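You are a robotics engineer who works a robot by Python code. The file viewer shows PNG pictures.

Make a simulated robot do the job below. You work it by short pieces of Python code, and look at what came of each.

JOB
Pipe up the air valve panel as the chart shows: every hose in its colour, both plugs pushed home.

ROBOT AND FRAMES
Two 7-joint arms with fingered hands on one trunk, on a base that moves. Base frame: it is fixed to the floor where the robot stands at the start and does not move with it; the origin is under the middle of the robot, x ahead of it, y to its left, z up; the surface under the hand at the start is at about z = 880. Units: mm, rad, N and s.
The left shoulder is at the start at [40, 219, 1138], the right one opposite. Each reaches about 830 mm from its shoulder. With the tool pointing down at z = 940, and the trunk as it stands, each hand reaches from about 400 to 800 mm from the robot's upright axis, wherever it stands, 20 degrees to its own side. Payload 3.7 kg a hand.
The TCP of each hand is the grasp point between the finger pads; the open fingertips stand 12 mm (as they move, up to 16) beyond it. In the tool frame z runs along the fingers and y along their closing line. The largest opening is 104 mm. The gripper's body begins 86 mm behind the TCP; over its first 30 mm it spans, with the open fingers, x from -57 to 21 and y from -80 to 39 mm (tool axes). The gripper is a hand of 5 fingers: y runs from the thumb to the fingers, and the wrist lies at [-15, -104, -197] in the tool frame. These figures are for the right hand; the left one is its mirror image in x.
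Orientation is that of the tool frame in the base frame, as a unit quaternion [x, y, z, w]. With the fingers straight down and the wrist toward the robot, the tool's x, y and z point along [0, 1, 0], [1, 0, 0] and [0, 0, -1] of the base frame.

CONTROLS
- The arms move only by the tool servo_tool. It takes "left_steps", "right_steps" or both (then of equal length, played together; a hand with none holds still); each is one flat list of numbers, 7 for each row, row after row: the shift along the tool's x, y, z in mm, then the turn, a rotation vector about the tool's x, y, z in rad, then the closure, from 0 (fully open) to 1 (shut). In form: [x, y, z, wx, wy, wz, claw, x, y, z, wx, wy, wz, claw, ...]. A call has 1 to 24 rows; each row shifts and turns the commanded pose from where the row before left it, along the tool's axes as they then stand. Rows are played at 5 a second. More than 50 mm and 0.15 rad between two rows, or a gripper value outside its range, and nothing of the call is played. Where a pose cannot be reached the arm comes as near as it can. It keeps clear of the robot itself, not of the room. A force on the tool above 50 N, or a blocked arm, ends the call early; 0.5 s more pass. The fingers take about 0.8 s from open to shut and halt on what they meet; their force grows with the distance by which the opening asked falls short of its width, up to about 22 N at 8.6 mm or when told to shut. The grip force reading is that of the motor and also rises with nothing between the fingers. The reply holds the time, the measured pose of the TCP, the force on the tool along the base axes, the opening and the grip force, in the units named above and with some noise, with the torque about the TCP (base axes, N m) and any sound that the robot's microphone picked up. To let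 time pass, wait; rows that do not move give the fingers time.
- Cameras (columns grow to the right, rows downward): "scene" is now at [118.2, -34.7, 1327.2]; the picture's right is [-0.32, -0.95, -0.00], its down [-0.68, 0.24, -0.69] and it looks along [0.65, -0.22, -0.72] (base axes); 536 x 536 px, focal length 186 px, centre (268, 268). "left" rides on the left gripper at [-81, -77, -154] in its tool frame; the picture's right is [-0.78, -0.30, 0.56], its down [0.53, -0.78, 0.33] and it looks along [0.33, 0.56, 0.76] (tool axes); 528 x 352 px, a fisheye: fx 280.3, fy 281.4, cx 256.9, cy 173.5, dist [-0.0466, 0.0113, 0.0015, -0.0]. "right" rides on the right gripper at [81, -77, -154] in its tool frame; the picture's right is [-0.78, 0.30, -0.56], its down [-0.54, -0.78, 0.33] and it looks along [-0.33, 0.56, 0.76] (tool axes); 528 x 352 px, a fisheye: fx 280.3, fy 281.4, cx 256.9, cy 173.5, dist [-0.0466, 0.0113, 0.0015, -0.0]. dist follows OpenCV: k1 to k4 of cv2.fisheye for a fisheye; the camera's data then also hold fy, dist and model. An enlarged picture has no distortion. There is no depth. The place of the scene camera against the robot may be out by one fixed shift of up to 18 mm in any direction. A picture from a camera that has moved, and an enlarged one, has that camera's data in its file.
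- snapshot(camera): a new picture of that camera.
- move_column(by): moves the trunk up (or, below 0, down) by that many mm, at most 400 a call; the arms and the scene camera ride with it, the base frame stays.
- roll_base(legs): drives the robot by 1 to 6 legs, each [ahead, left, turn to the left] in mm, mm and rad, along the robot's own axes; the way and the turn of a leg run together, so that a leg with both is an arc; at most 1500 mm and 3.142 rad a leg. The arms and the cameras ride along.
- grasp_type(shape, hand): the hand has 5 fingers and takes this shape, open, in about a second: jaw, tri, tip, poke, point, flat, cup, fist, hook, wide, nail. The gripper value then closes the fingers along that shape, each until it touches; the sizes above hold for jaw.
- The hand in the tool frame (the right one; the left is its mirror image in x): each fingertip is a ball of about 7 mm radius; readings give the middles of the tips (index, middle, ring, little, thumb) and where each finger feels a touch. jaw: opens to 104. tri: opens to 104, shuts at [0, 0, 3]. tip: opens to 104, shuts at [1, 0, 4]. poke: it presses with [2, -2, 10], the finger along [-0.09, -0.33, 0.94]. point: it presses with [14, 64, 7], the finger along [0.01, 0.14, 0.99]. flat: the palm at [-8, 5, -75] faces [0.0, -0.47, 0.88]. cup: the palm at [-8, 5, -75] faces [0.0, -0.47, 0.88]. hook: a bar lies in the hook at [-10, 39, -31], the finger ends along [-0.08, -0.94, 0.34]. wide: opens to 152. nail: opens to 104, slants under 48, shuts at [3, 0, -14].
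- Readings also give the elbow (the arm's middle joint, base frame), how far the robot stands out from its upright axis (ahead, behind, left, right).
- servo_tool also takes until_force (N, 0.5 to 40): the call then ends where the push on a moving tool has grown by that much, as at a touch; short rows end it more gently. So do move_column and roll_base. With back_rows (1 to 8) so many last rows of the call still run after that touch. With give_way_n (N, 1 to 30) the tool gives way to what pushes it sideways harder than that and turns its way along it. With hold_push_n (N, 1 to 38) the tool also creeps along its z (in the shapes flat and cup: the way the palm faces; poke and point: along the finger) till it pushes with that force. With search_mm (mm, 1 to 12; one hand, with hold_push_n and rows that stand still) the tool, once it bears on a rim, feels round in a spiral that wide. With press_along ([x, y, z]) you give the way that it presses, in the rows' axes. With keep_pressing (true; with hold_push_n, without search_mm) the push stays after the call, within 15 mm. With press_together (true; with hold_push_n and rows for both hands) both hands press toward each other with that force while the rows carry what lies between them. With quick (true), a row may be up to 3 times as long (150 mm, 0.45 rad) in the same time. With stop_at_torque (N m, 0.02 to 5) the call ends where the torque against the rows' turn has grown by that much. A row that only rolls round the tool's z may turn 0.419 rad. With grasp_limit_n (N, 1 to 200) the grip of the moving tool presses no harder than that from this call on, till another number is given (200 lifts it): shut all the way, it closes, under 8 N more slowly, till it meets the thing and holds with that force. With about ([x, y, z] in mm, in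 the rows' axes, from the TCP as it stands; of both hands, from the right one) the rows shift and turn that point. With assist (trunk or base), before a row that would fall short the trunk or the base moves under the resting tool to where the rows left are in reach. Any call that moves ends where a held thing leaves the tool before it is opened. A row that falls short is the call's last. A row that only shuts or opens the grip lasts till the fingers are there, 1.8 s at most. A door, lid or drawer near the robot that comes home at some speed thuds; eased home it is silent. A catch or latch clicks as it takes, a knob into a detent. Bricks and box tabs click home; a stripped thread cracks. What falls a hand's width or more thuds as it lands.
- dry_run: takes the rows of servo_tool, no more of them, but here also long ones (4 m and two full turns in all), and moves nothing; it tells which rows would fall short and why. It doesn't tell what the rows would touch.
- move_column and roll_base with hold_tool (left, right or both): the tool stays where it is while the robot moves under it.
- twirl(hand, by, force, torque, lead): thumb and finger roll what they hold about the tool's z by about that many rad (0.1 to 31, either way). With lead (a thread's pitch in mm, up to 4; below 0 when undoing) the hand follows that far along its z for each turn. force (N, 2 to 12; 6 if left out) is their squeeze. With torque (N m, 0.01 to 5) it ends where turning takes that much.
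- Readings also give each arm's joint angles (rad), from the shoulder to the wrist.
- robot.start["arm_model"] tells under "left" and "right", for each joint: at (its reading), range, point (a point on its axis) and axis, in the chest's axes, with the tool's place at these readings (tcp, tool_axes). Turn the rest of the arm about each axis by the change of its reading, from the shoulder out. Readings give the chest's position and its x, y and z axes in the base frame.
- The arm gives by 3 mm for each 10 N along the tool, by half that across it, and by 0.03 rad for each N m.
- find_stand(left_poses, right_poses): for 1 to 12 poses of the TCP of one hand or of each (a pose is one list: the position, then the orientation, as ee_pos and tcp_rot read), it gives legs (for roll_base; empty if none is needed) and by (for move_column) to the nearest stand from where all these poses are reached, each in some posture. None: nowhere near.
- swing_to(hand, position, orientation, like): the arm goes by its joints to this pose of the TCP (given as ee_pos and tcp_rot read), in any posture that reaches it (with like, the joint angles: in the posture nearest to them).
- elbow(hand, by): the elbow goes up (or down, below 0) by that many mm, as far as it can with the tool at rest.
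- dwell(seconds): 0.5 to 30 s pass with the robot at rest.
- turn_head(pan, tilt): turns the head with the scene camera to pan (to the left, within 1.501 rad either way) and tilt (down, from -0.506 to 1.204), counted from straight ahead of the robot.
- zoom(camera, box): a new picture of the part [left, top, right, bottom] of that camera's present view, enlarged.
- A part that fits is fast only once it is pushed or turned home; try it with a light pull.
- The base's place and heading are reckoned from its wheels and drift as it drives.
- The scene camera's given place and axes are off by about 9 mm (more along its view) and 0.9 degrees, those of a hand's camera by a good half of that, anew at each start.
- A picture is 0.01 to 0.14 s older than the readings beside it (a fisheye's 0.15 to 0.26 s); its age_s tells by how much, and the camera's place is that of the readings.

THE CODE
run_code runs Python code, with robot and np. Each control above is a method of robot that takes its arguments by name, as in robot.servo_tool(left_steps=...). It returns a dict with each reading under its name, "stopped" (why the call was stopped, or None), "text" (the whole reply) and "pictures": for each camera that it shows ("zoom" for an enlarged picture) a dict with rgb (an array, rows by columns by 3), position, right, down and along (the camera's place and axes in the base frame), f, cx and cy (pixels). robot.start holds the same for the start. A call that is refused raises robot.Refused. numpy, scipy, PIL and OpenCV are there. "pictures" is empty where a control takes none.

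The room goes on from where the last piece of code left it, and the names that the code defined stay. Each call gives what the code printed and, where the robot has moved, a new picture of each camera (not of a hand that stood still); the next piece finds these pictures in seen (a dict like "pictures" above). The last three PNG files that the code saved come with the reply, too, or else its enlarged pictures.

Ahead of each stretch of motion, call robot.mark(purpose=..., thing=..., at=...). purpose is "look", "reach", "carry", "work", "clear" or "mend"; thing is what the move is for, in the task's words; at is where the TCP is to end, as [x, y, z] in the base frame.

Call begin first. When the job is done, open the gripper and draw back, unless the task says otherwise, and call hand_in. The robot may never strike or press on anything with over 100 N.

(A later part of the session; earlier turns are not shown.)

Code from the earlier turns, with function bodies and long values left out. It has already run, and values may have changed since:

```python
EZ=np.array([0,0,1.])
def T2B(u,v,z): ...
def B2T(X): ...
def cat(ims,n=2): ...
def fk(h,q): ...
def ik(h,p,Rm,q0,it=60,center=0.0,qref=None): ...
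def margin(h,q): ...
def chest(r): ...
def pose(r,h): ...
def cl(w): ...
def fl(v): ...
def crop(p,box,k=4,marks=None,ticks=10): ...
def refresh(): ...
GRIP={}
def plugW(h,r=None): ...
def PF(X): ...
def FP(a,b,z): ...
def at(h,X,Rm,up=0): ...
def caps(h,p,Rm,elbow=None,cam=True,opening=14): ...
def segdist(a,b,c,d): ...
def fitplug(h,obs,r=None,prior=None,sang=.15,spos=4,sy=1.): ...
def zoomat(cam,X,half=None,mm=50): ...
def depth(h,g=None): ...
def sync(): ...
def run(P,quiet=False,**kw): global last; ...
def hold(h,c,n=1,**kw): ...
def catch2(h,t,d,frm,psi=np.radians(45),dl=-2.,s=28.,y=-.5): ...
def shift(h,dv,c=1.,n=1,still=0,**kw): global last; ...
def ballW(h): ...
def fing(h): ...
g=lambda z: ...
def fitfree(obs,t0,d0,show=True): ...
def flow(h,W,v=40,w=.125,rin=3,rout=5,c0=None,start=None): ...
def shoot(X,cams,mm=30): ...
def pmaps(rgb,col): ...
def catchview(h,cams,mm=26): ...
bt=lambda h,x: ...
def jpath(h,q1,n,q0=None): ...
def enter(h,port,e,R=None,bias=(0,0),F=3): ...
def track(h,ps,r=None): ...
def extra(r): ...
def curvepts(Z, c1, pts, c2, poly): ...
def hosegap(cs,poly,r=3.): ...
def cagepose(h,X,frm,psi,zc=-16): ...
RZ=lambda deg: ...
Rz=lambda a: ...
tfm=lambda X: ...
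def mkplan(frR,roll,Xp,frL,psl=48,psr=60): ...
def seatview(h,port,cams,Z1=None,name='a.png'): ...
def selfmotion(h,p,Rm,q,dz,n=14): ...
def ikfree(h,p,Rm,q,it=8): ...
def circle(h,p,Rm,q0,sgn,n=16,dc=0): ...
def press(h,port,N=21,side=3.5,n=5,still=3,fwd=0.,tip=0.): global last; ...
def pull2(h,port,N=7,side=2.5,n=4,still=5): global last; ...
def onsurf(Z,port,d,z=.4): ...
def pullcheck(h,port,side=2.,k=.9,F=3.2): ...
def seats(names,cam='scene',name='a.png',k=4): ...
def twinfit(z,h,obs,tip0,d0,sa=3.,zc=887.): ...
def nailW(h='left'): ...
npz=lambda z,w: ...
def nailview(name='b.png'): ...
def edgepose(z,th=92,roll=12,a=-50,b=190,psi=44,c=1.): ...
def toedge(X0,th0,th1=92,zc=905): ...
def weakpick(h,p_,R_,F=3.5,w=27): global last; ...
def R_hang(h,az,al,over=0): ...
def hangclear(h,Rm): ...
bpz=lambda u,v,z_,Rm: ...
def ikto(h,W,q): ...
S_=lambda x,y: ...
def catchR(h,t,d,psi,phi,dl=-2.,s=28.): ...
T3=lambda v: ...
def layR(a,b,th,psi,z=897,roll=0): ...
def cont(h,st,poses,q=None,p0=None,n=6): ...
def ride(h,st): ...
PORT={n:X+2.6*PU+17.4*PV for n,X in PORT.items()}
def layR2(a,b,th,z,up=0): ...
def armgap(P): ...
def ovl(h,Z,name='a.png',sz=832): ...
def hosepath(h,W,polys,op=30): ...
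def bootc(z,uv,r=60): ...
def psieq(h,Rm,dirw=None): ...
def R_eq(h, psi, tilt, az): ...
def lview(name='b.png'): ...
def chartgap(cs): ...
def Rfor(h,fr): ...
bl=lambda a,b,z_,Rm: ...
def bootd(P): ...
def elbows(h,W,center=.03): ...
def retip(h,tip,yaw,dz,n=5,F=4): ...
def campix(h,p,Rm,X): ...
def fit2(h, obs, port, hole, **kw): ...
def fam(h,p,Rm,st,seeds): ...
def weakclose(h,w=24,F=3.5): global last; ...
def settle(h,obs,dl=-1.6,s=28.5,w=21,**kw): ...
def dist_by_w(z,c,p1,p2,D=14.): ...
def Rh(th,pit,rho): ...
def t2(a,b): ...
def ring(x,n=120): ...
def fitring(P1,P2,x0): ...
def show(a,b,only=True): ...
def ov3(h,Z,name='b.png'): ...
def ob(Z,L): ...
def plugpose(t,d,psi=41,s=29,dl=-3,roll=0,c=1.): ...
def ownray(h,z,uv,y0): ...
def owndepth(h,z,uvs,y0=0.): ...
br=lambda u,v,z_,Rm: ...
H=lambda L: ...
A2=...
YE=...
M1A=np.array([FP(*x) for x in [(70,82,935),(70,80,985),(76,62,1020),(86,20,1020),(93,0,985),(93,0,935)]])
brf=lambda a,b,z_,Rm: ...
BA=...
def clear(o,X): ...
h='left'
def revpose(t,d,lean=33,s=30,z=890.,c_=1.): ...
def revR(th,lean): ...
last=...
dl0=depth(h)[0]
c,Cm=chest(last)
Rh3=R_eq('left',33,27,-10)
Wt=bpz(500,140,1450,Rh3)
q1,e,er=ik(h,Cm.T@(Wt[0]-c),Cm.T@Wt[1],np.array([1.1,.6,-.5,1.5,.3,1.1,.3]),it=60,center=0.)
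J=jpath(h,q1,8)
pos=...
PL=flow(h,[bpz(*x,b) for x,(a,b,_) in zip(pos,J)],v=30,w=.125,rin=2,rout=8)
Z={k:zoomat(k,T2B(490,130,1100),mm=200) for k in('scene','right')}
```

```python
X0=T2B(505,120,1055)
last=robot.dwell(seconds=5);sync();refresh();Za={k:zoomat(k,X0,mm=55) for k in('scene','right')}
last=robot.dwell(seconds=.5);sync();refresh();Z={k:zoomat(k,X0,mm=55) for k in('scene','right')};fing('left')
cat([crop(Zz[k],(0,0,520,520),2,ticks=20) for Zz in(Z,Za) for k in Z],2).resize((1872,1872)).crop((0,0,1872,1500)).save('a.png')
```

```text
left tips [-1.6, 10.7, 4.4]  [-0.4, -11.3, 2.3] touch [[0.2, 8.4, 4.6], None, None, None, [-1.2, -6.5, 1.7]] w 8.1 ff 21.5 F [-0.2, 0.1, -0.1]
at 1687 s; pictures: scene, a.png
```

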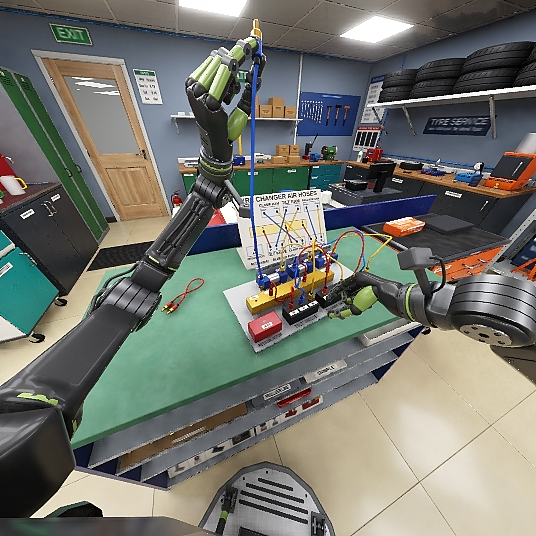

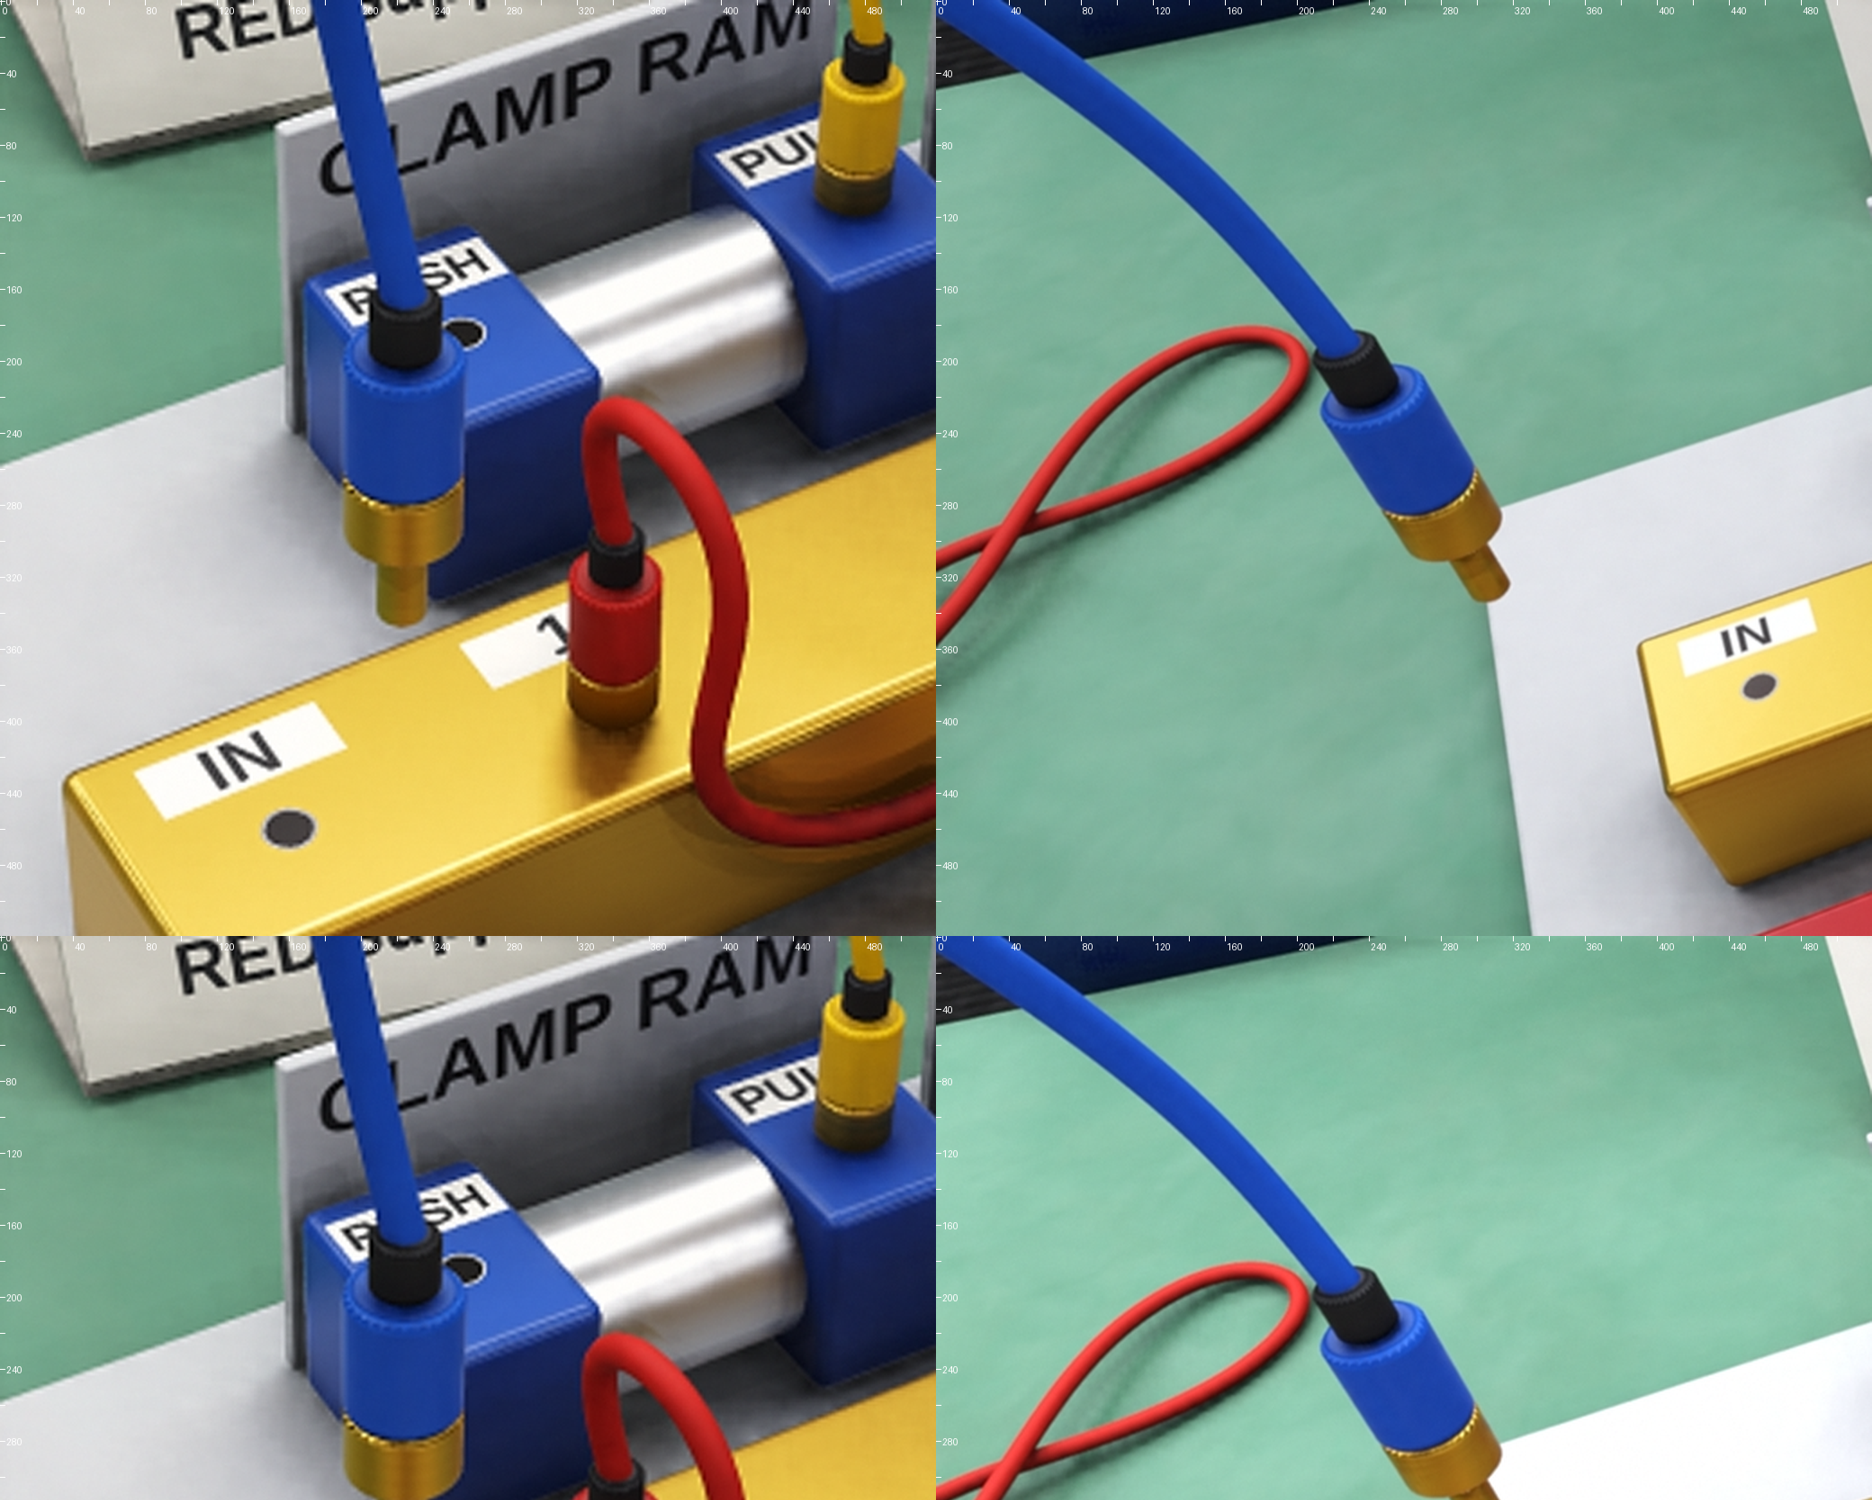

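```python
t,d=fitfree([(Z['scene'],'scene',0,(223,340),.4),(Z['scene'],'scene',47,(225,168),.4),(Z['right'],'right',0,(307,325),.4),(Z['right'],'right',47,(227,194),.4)],X0-25*EZ,-EZ);print(B2T(t),T3(d))
h='right';c,Cm=chest(last)
p1,R1,n1=catch2(h,t,d,50,np.radians(39),dl=-.3,s=29.5);print(np.degrees(np.arcsin(-R1[2,2])))
W=flow(h,[(p1-50*n1+2*EZ,R1,cl(32)),(p1-1.*n1,R1,cl(26))],v=20,w=.1,rin=2,rout=6);track(h,W);ga=min(armgap({h:W}));print(ga);hosepath(h,W,[M1A,BA],op=30)
robot.mark(purpose='reach',thing='hanging plug of the blue hose, for clamp valve A',at=fl(p1))
if ga>20:
    run({h:W+[W[-1]]*2});p,Rm=pose(last,h);GRIP[h]=(Rm.T@(t-p),Rm.T@d);depth(h)
    Z=catchview(h,('scene','right'))
```

```text
tip [   0.2   18.9 1035. ] dir [-0.  0. -1.] res [-1.4 -1.1  0.9 -1.4  1.4  1.8 -0.9  0.8]
[ 496.   126.4 1035. ] [-0. -0. -1.]
49.03657553496678
  track right end [ 1.19  0.32 -1.05  1.98  0.76 -1.36  1.67] min margin 0.18 maxerr 0.0 elbow over table z 9999
67
[[ 120  107   90   74   60   51   47   49   55   57   56   55   55]
 [ 120  107   92   81   74   72   74   71   69   69   71   72   72]
 [1019 1017 1016 1015 1016 1017 1019 1020 1022 1024 1026 1027 1028]]
   right err [-1.1 -0.8 -1.3] rot 0.005
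   right depth offset 0.4 (+ is outward), grip 28.2 from tip, y 0.8
  right tips [0.3, 20.1, 4.4]  [0.5, -22.9, 2.9] touch None w 25.2 ff 0.1 F [-0.1, -0.6, 0.0]
at 1690 s; pictures: scene, right, a.png
```

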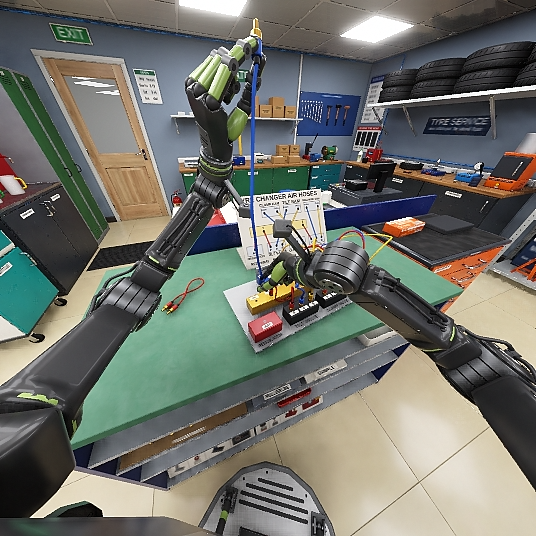

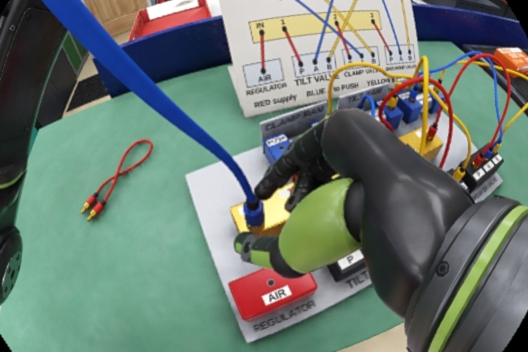

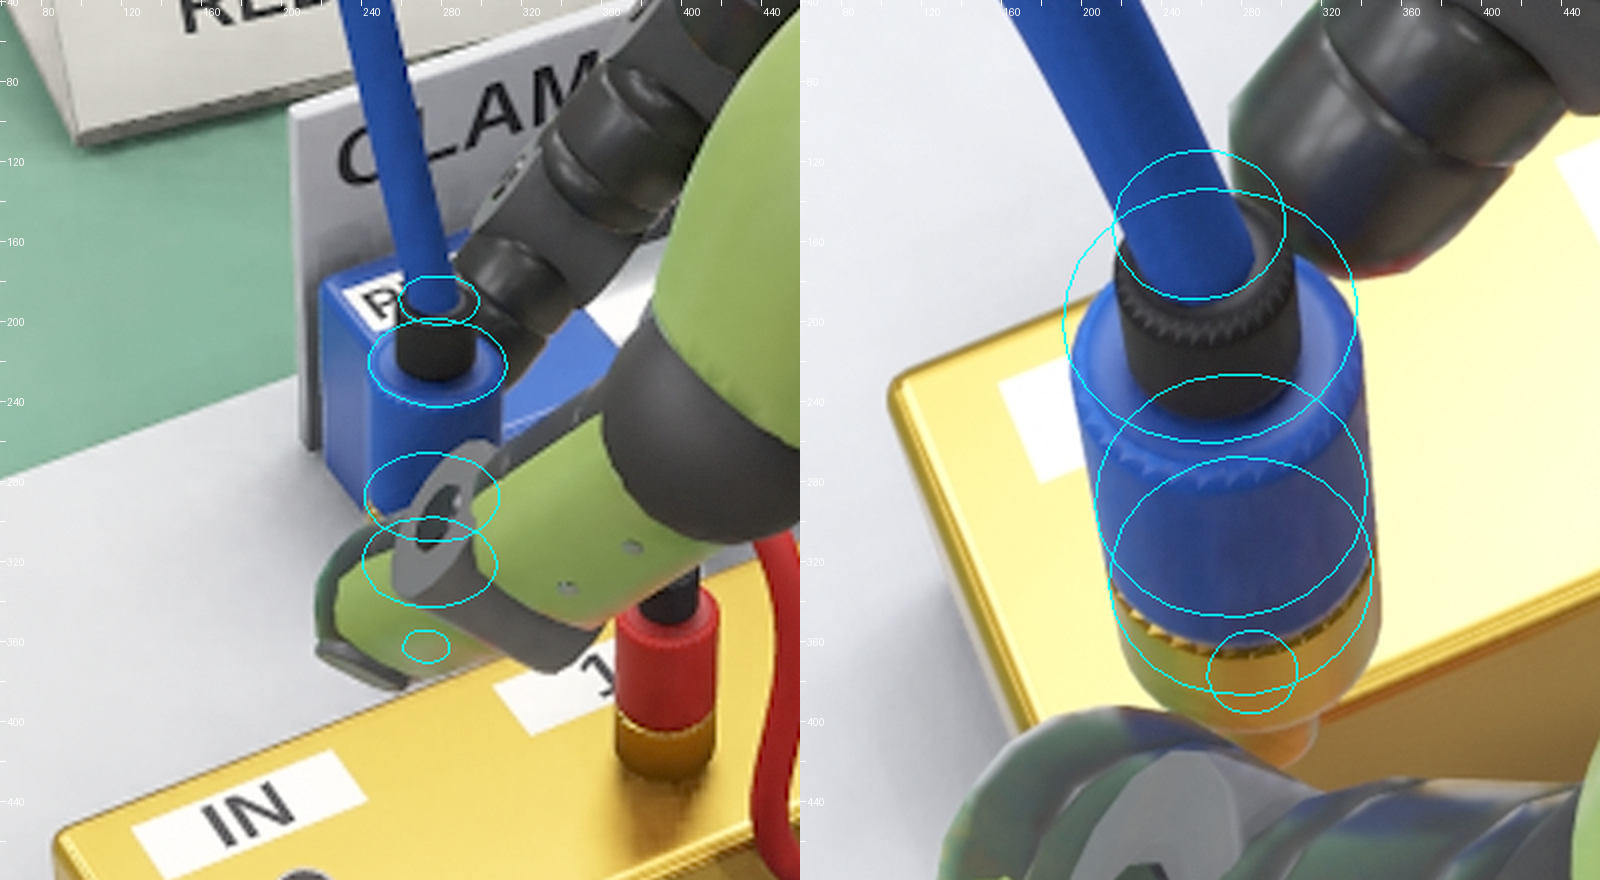

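```python
obs=[(Z['right'],'right',47,(261,174)),(Z['right'],'right',40,(268,221)),(Z['right'],'right',22.5,(282,307)),(Z['right'],'right',0,(294,402)),(Z['scene'],'scene',47,(277,191)),(Z['scene'],'scene',40,(278,223))]
fitplug(h,obs,spos=4,sy=4,sang=.15);dl0,s0,y0,n_=depth(h)
for y_ in(-2.,-1.,0.): owndepth(h,Z['right'],[(261,174),(268,221),(282,307)],y0=y_)
```

```text
right tip [-17.7  -2.9  23.4] centre [ 2.2 -2.3  0.9] y0 -1.4 psi 41.5 side -1.1 res/sigma [-0.7 -0.2 -0.7 -0.7 -0.4 -0.3  0.2  0.2  0.5  1.   0.3 -0.5]
   right depth offset -0.7 (+ is outward), grip 26.8 from tip, y -2.4
[-1.6, -1.4, -1.0] [array([ 12.7,  -2. , -12.3]), array([ 7.3, -2. , -5.8]), array([-3.9, -2. ,  7.4])]
[-1.1, -0.8, -0.5] [array([ 11.9,  -1. , -10.6]), array([ 6.4, -1. , -4. ]), array([-4.9, -1. ,  9.3])]
[-0.5, -0.3, 0.1] [array([11.1,  0. , -8.9]), array([ 5.6,  0. , -2.2]), array([-5.9,  0. , 11.2])]
at 1690 s; pictures: none, as the robot has not moved
```

```python
tw,dw_=plugW(h);pp,RR=pose(last,h)
shift(h,RR@(-.3*n_-3*GRIP[h][1]+np.array([0,-.6,0])),c=cl(22),n=1,still=2);pp,RR=pose(last,h);GRIP[h]=(RR.T@(tw-pp),RR.T@dw_);depth(h)
Z=catchview(h,('scene','right'))
```

```text
right depth offset -0.8 (+ is outward), grip 28.7 from tip, y -1.5
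  right tips [0.0, 16.8, 3.8]  [-0.4, -19.3, 2.5] touch None w 21.3 ff 0.1 F [0.7, 0.1, 0.9]
at 1692 s; pictures: scene, right, a.png
```

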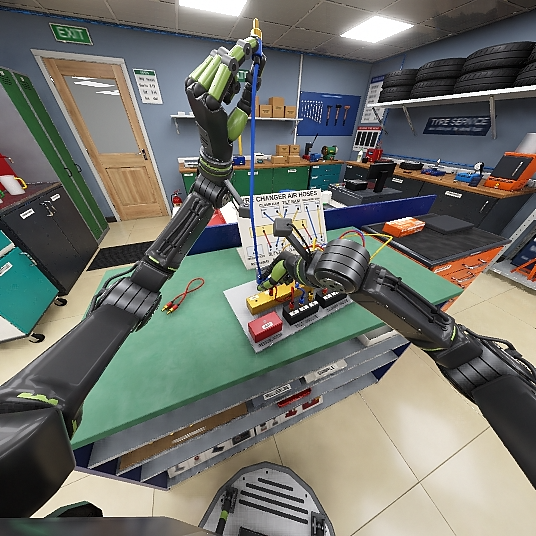

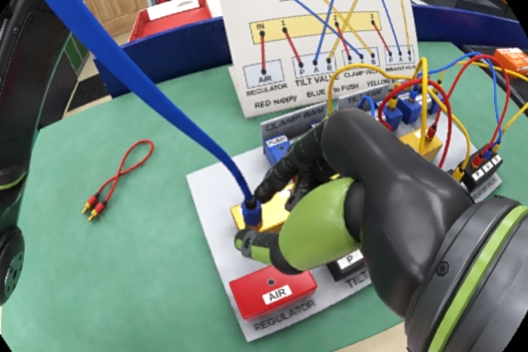

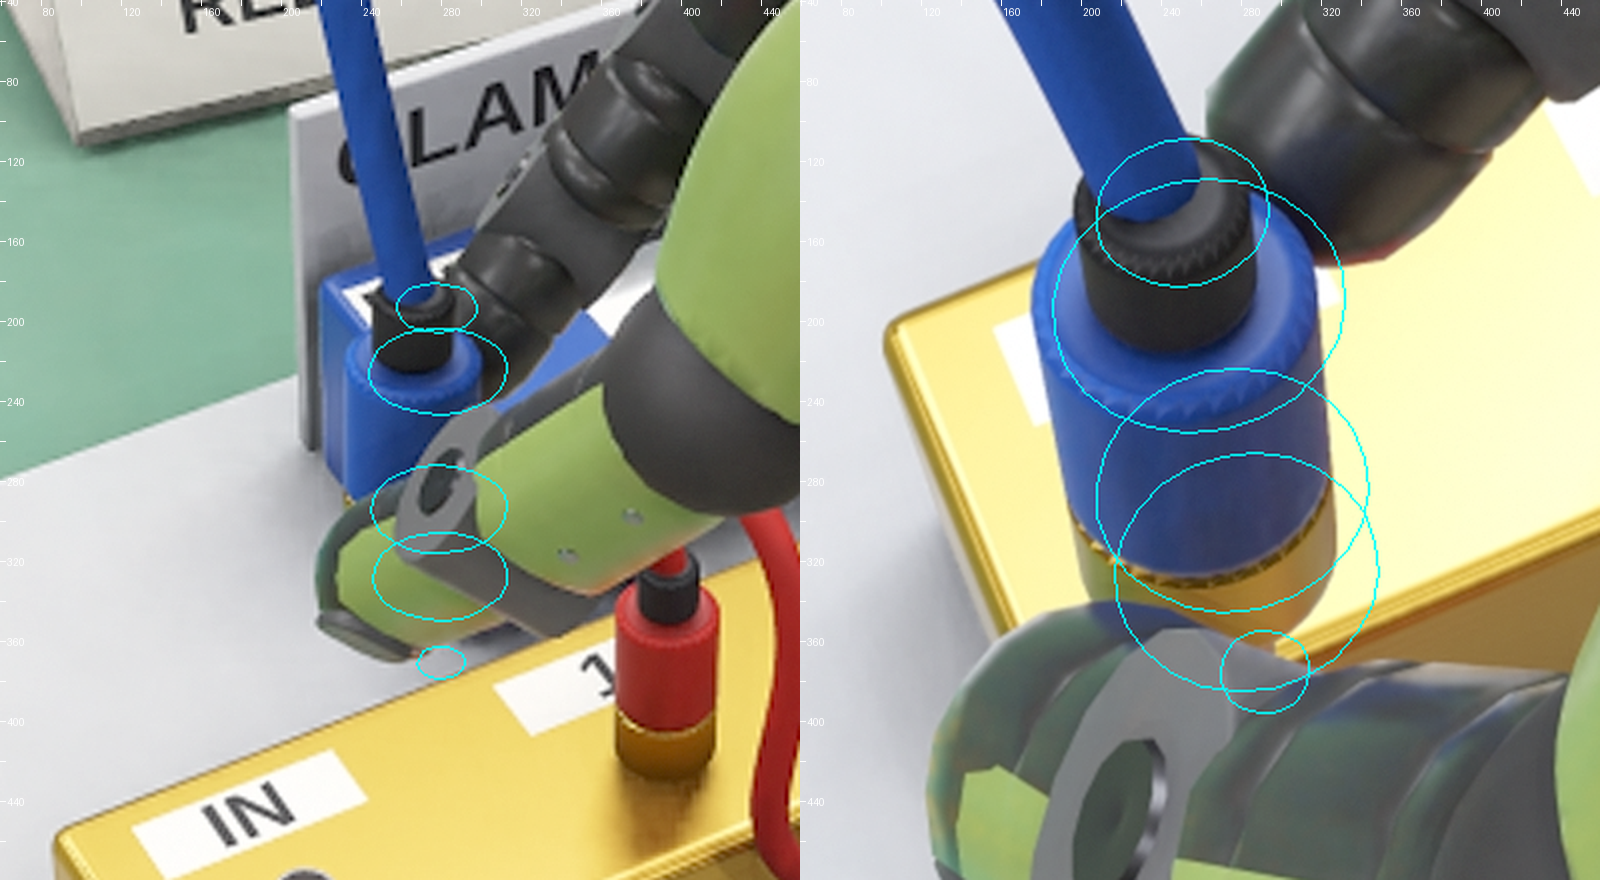

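```python
last=robot.dwell(seconds=2.5);sync();Za=catchview(h,('scene','right'));last=robot.dwell(seconds=.5);sync();Z=catchview(h,('scene','right'))
print(bootc(Za['right'],(245,165),60),bootc(Z['right'],(245,165),60))
```

```text
right tips [-0.2, 17.9, 3.9]  [-0.4, -19.3, 2.5] touch None w 21.0 ff 0.1 F [0.2, 0.6, 0.3]
  right tips [-0.2, 17.9, 3.9]  [-0.4, -19.3, 2.5] touch None w 21.0 ff 0.0 F [-0.3, -0.3, 1.1]
[248.  177.8] [248.  177.5]
at 1695 s; pictures: scene, a.png
```

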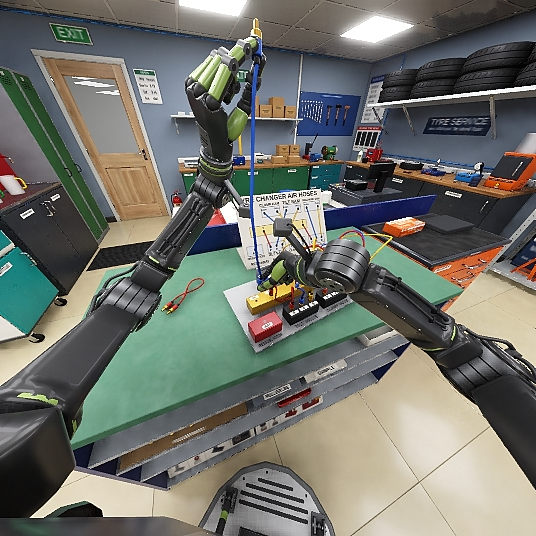

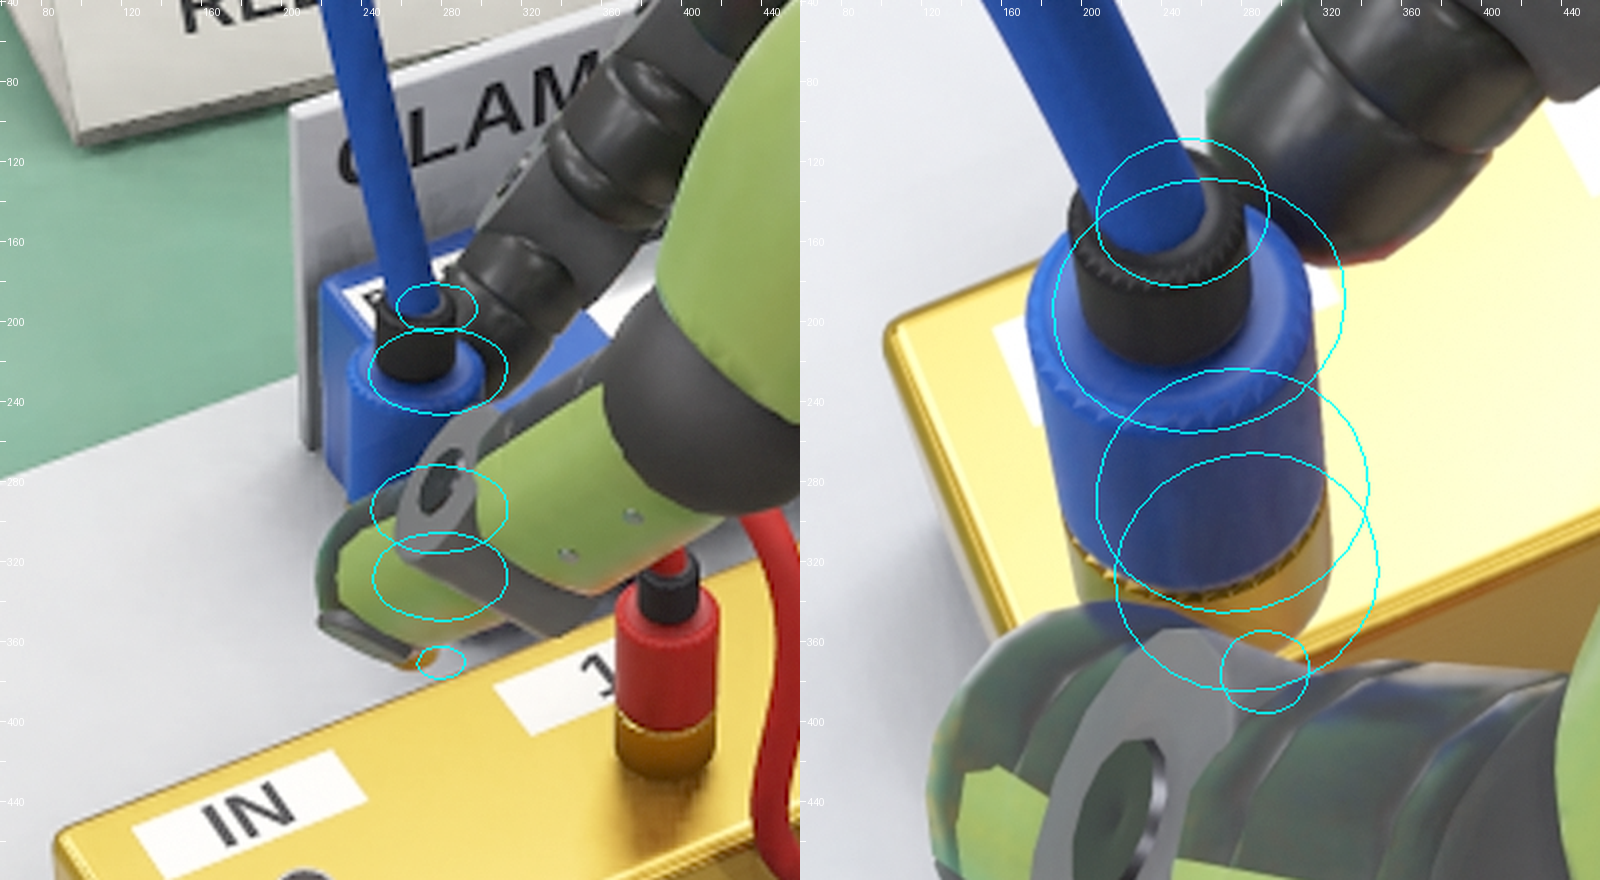

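```python
uv=[(237,148),(243,195),(257,281)]
obs=[(Z['right'],'right',s_,x) for s_,x in zip((47,40,22.5),uv)]+[(Z['scene'],'scene',47,(268,194)),(Z['scene'],'scene',0,(267,367))]
fitplug(h,obs,spos=4,sy=4,sang=.15);dl0,s0,y0,n_=depth(h)
for y_ in(-2.,-1.,0.): owndepth(h,Z['right'],uv,y0=y_)
```

```text
right tip [-16.3  -2.1  26.1] centre [ 2.8 -2.4  3. ] y0 -0.7 psi 39.6 side 0.6 res/sigma [-0.5  0.2 -0.5 -0.5 -0.5 -0.6  0.6  0.2  0.1  0.1]
   right depth offset 1.2 (+ is outward), grip 28.0 from tip, y -2.3
[0.8, 0.9, 0.8] [array([ 13.2,  -2. , -10.2]), array([ 7.8, -2. , -3.5]), array([-3.5, -2. , 10. ])]
[1.3, 1.4, 1.3] [array([12.4, -1. , -8.5]), array([ 6.9, -1. , -1.7]), array([-4.4, -1. , 12. ])]
[1.7, 1.9, 1.8] [array([11.6,  0. , -6.8]), array([6.1, 0. , 0.1]), array([-5.4,  0. , 13.9])]
at 1695 s; pictures: none, as the robot has not moved
```

```python
tw,dw_=plugW(h);pp,RR=pose(last,h)
shift(h,RR@(2.*n_-.8*GRIP[h][1]+np.array([0,-.7,0])),c=cl(22),n=1,still=3);pp,RR=pose(last,h);GRIP[h]=(RR.T@(tw-pp),RR.T@dw_);depth(h)
Z=catchview(h,('scene','right'))
```

```text
right depth offset -1.9 (+ is outward), grip 28.7 from tip, y -3.3
  right tips [-0.2, 17.9, 3.9]  [-0.4, -19.3, 2.5] touch None w 21.0 ff 0.0 F [-0.2, 0.3, 0.7]
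at 1696 s; pictures: scene, a.png
```

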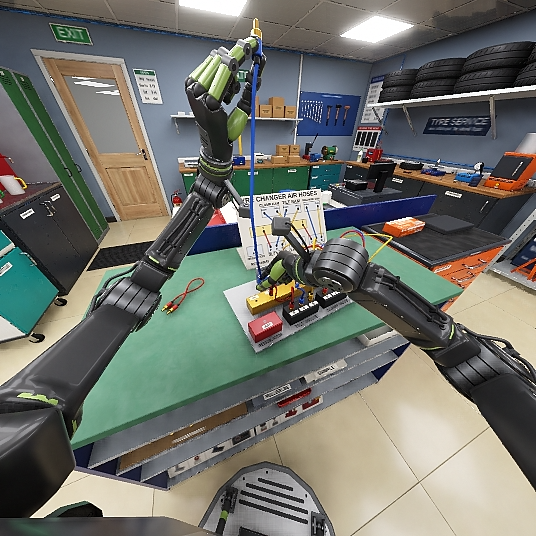

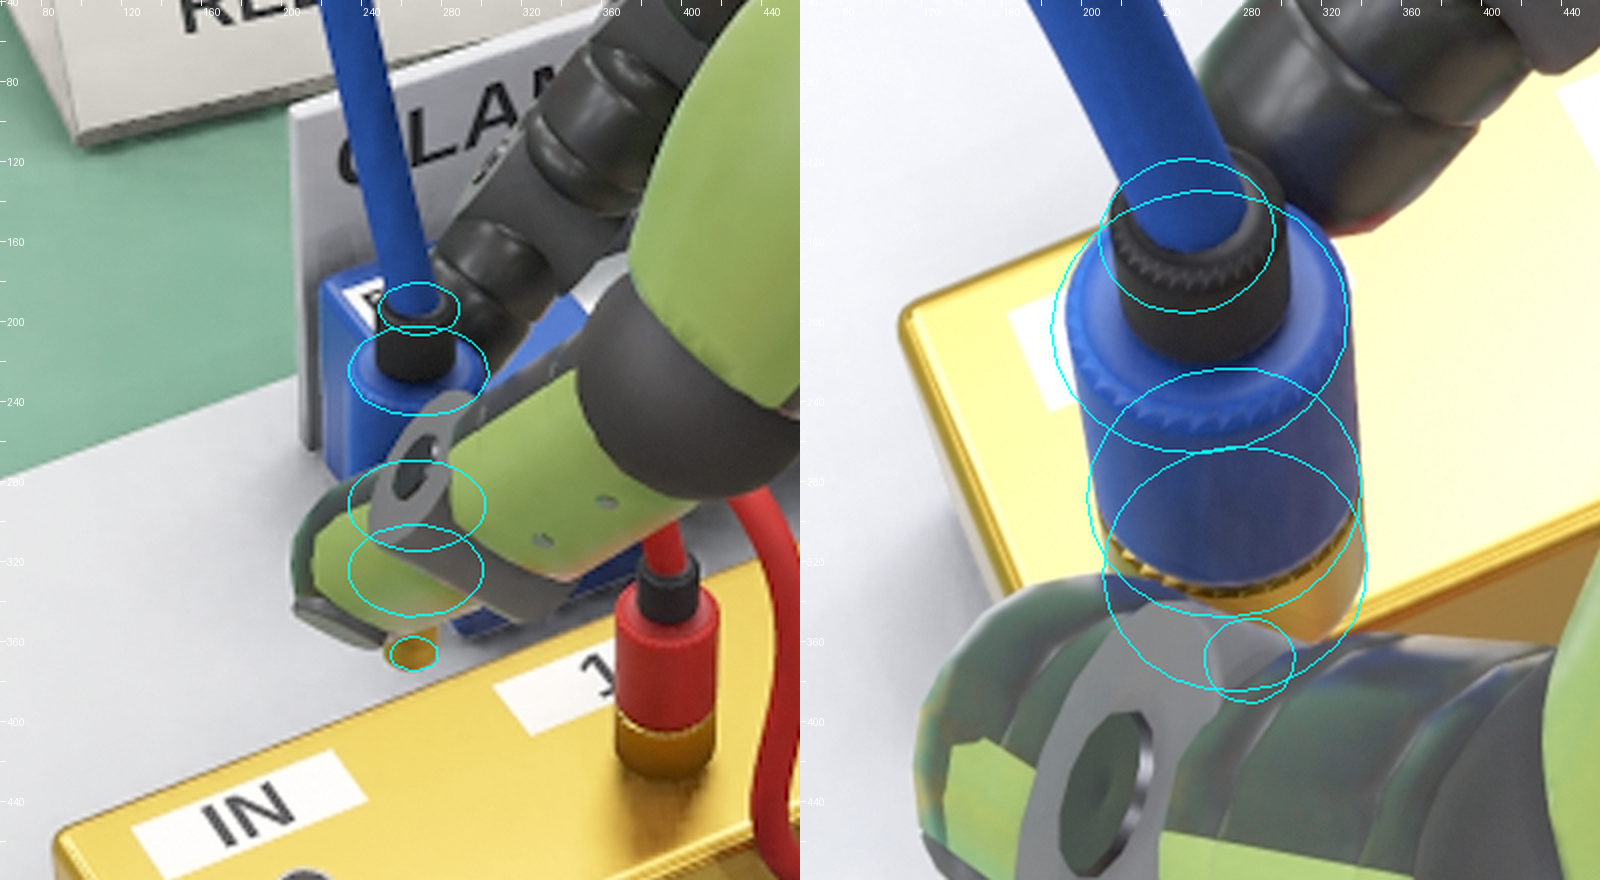

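```python
uv=[(258,147),(263,193),(274,280)]
obs=[(Z['right'],'right',s_,x) for s_,x in zip((47,40,22.5),uv)]+[(Z['scene'],'scene',47,(268,194)),(Z['scene'],'scene',0,(266,367))]
fitplug(h,obs,spos=4,sy=4,sang=.15);dl0,s0,y0,n_=depth(h)
for y_ in(-3.,-2.,-1.): owndepth(h,Z['right'],uv,y0=y_)
```

```text
right tip [-19.4  -2.3  25.5] centre [-0.3 -2.4  2.4] y0 -0.7 psi 39.6 side 0.2 res/sigma [-0.3  0.4 -0.3 -0.3 -0.3 -0.5  0.4 -0.   0.1  0.1]
   right depth offset -1.6 (+ is outward), grip 29.4 from tip, y -2.4
[-2.3, -2.2, -2.1] [array([ 11.3,  -3. , -12.7]), array([ 6. , -3. , -6.1]), array([-5.4, -3. ,  7.8])]
[-1.8, -1.7, -1.6] [array([ 10.5,  -2. , -11. ]), array([ 5.1, -2. , -4.3]), array([-6.4, -2. ,  9.7])]
[-1.4, -1.3, -1.2] [array([ 9.7, -1. , -9.3]), array([ 4.2, -1. , -2.5]), array([-7.4, -1. , 11.7])]
at 1696 s; pictures: none, as the robot has not moved
```

```python
tw,dw_=plugW(h);pp,RR=pose(last,h)
shift(h,RR@(-.9*n_+np.array([0,-.6,0])),c=cl(22),n=1,still=2);pp,RR=pose(last,h);GRIP[h]=(RR.T@(tw-pp),RR.T@dw_);depth(h)
Z=catchview(h,('scene','right'))
```

```text
right depth offset -0.9 (+ is outward), grip 29.8 from tip, y -1.6
  right tips [-0.2, 17.9, 3.9]  [-0.4, -19.3, 2.5] touch None w 21.0 ff 0.1 F [-0.4, -0.5, -0.2]
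at 1697 s; pictures: scene, a.png
```

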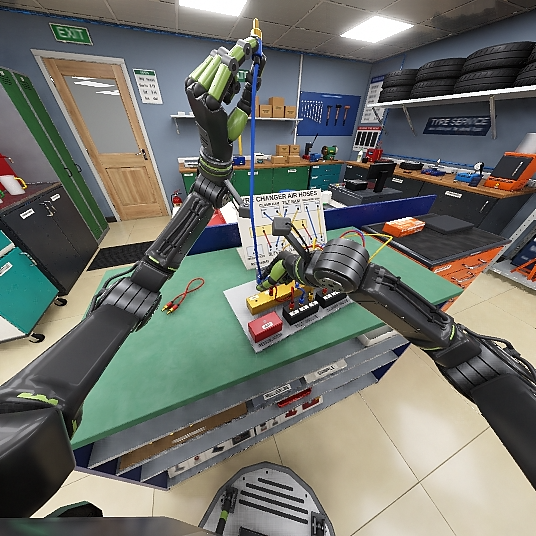

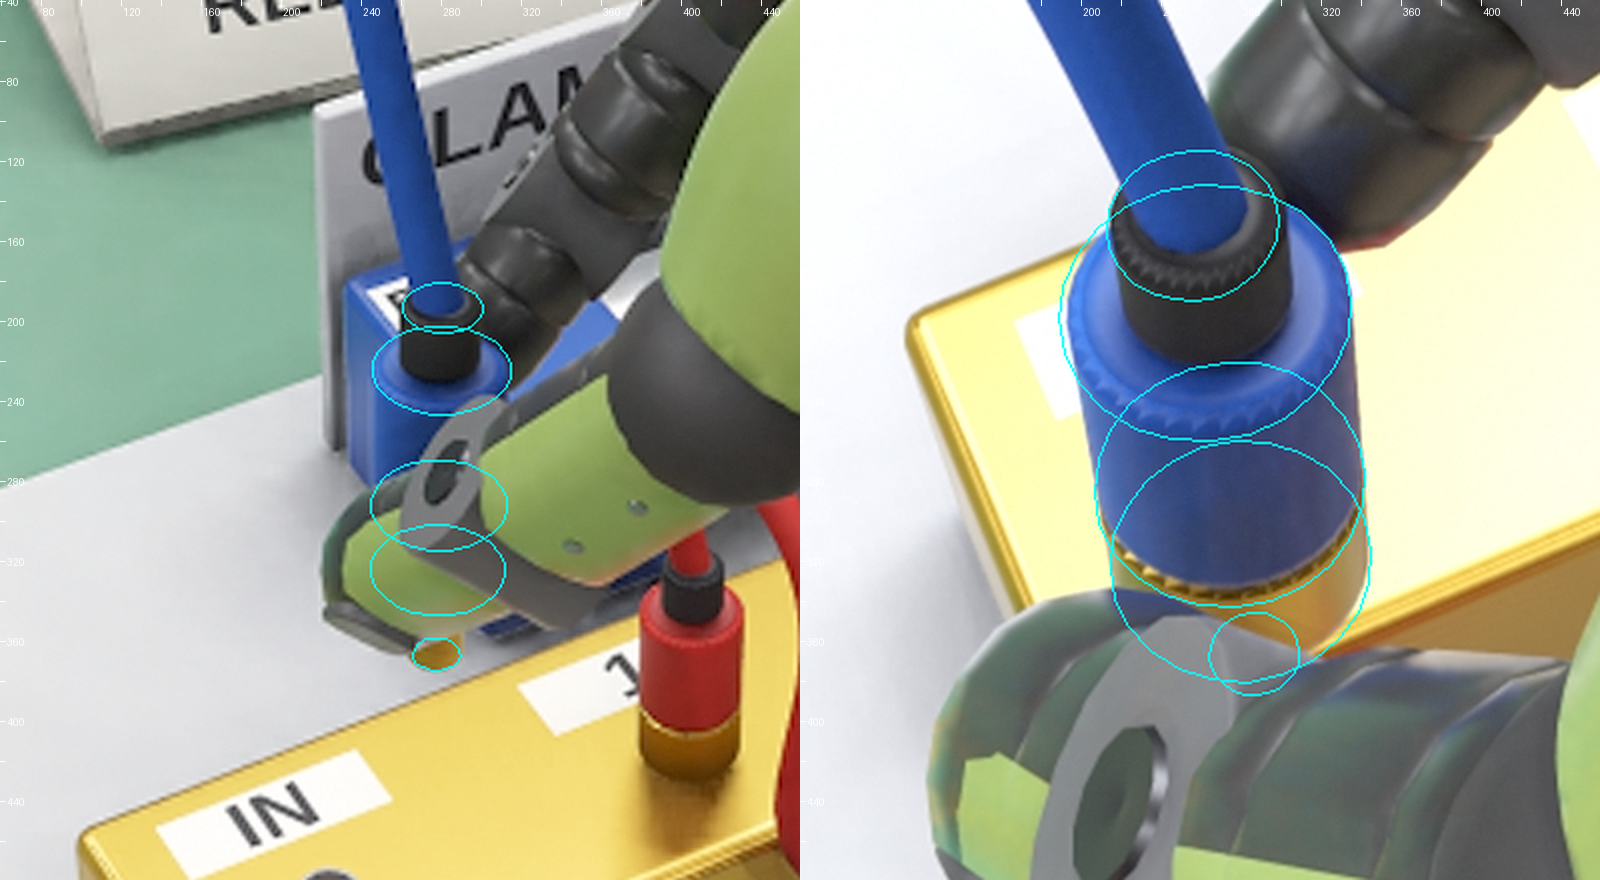

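```python
hold(h,1.,n=2,grasp_limit_n=200);Z=catchview(h,('scene','right'))
z=zoomat('right',FP(210,80,1030),mm=130);crop(g(z),(0,0,528,528),2,ticks=20).save('b.png')
c,Cm=chest(last)
Y2A=np.array([FP(*x) for x in [(300.5,0,935),(300,2,995),(285,40,1035),(255,100,1062),(215,135,1065),(180,160,1055),(168,167,1010),(168,167,935)]])
for frm in(12,20,28):
    Rm=Rfor('right',frm);p,_,_=at('right',PORT['A2'],Rm,-14)
    q,e,er=ik('right',Cm.T@(p-c),Cm.T@Rm,np.array([1.1,.45,-1.25,2.05,.4,-1.47,2.15]),it=80,center=.03)
    el=c+Cm@fk('right',q)[2][3];cs=caps('right',p,Rm,elbow=el)
    print(frm,np.round(q,2),'m %.2f'%margin('right',q),'gaps',[round(hosegap(cs,x)) for x in(A2,YE,Y2A)],[round(min(segdist(a,b,PORT[n],PORT[n]+26*EZ)-r-7 for a,b,r in cs)) for n in('P2','B2')])
for frm in(-85,-95,-105,-115):
    Rm=Rfor('left',frm);p,_,_=at('left',PORT['PUSH1'],Rm,-14)
    q,e,er=ik('left',Cm.T@(p-c),Cm.T@Rm,np.array([1.3,.4,-1.1,1.3,.8,-1.,1.4]),it=80,center=.03)
    el=c+Cm@fk('left',q)[2][3];cs=caps('left',p,Rm,elbow=el)
    NP=[min(segdist(a,b,FP(68,199,958),FP(195,199,958))-r for a,b,r in cs)]
    print(frm,np.round(q,2),'m %.2f'%margin('left',q),B2T(el).round(),'gaps',[round(hosegap(cs,x)) for x in(M1A,)],'plate',np.round(NP),'cam',PF(p+Rm@np.array([-81,-77,-154])).round())
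```

```text
right tips [0.9, 11.0, 4.1]  [0.3, -10.7, 2.7] touch [[0.8, 6.8, 4.7], None, None, None, [1.0, -6.7, 4.5]] w 5.2 ff 22.5 F [0.1, -0.1, 0.5]
12 [ 1.   0.6 -1.1  1.7  0.4 -1.2  2. ] m 0.78 gaps [15, 61, 6] [10, 3]
20 [ 1.1  0.7 -1.1  1.7  0.5 -1.1  1.8] m 0.80 gaps [16, 68, 3] [12, 1]
28 [ 1.1  0.7 -1.2  1.7  0.7 -0.9  1.6] m 0.85 gaps [17, 74, 0] [13, -1]
-85 [ 1.   0.6 -1.   1.7  0.4 -1.2  2. ] m 0.80 [ 152.  112. 1036.] gaps [37] plate [5.] cam [  41.  110. 1127.]
-95 [ 1.   0.7 -1.   1.6  0.6 -1.   1.9] m 0.86 [ 137.  115. 1045.] gaps [44] plate [2.] cam [  31.  119. 1127.]
-105 [ 1.   0.7 -1.   1.6  0.8 -0.9  1.6] m 0.94 [ 129.  118. 1053.] gaps [52] plate [1.] cam [  24.  130. 1127.]
-115 [ 1.   0.7 -1.   1.5  1.1 -0.8  1.2] m 1.04 [ 130.  121. 1060.] gaps [60] plate [-1.] cam [  18.  142. 1127.]
at 1698 s; pictures: scene, right, a.png, b.png
```

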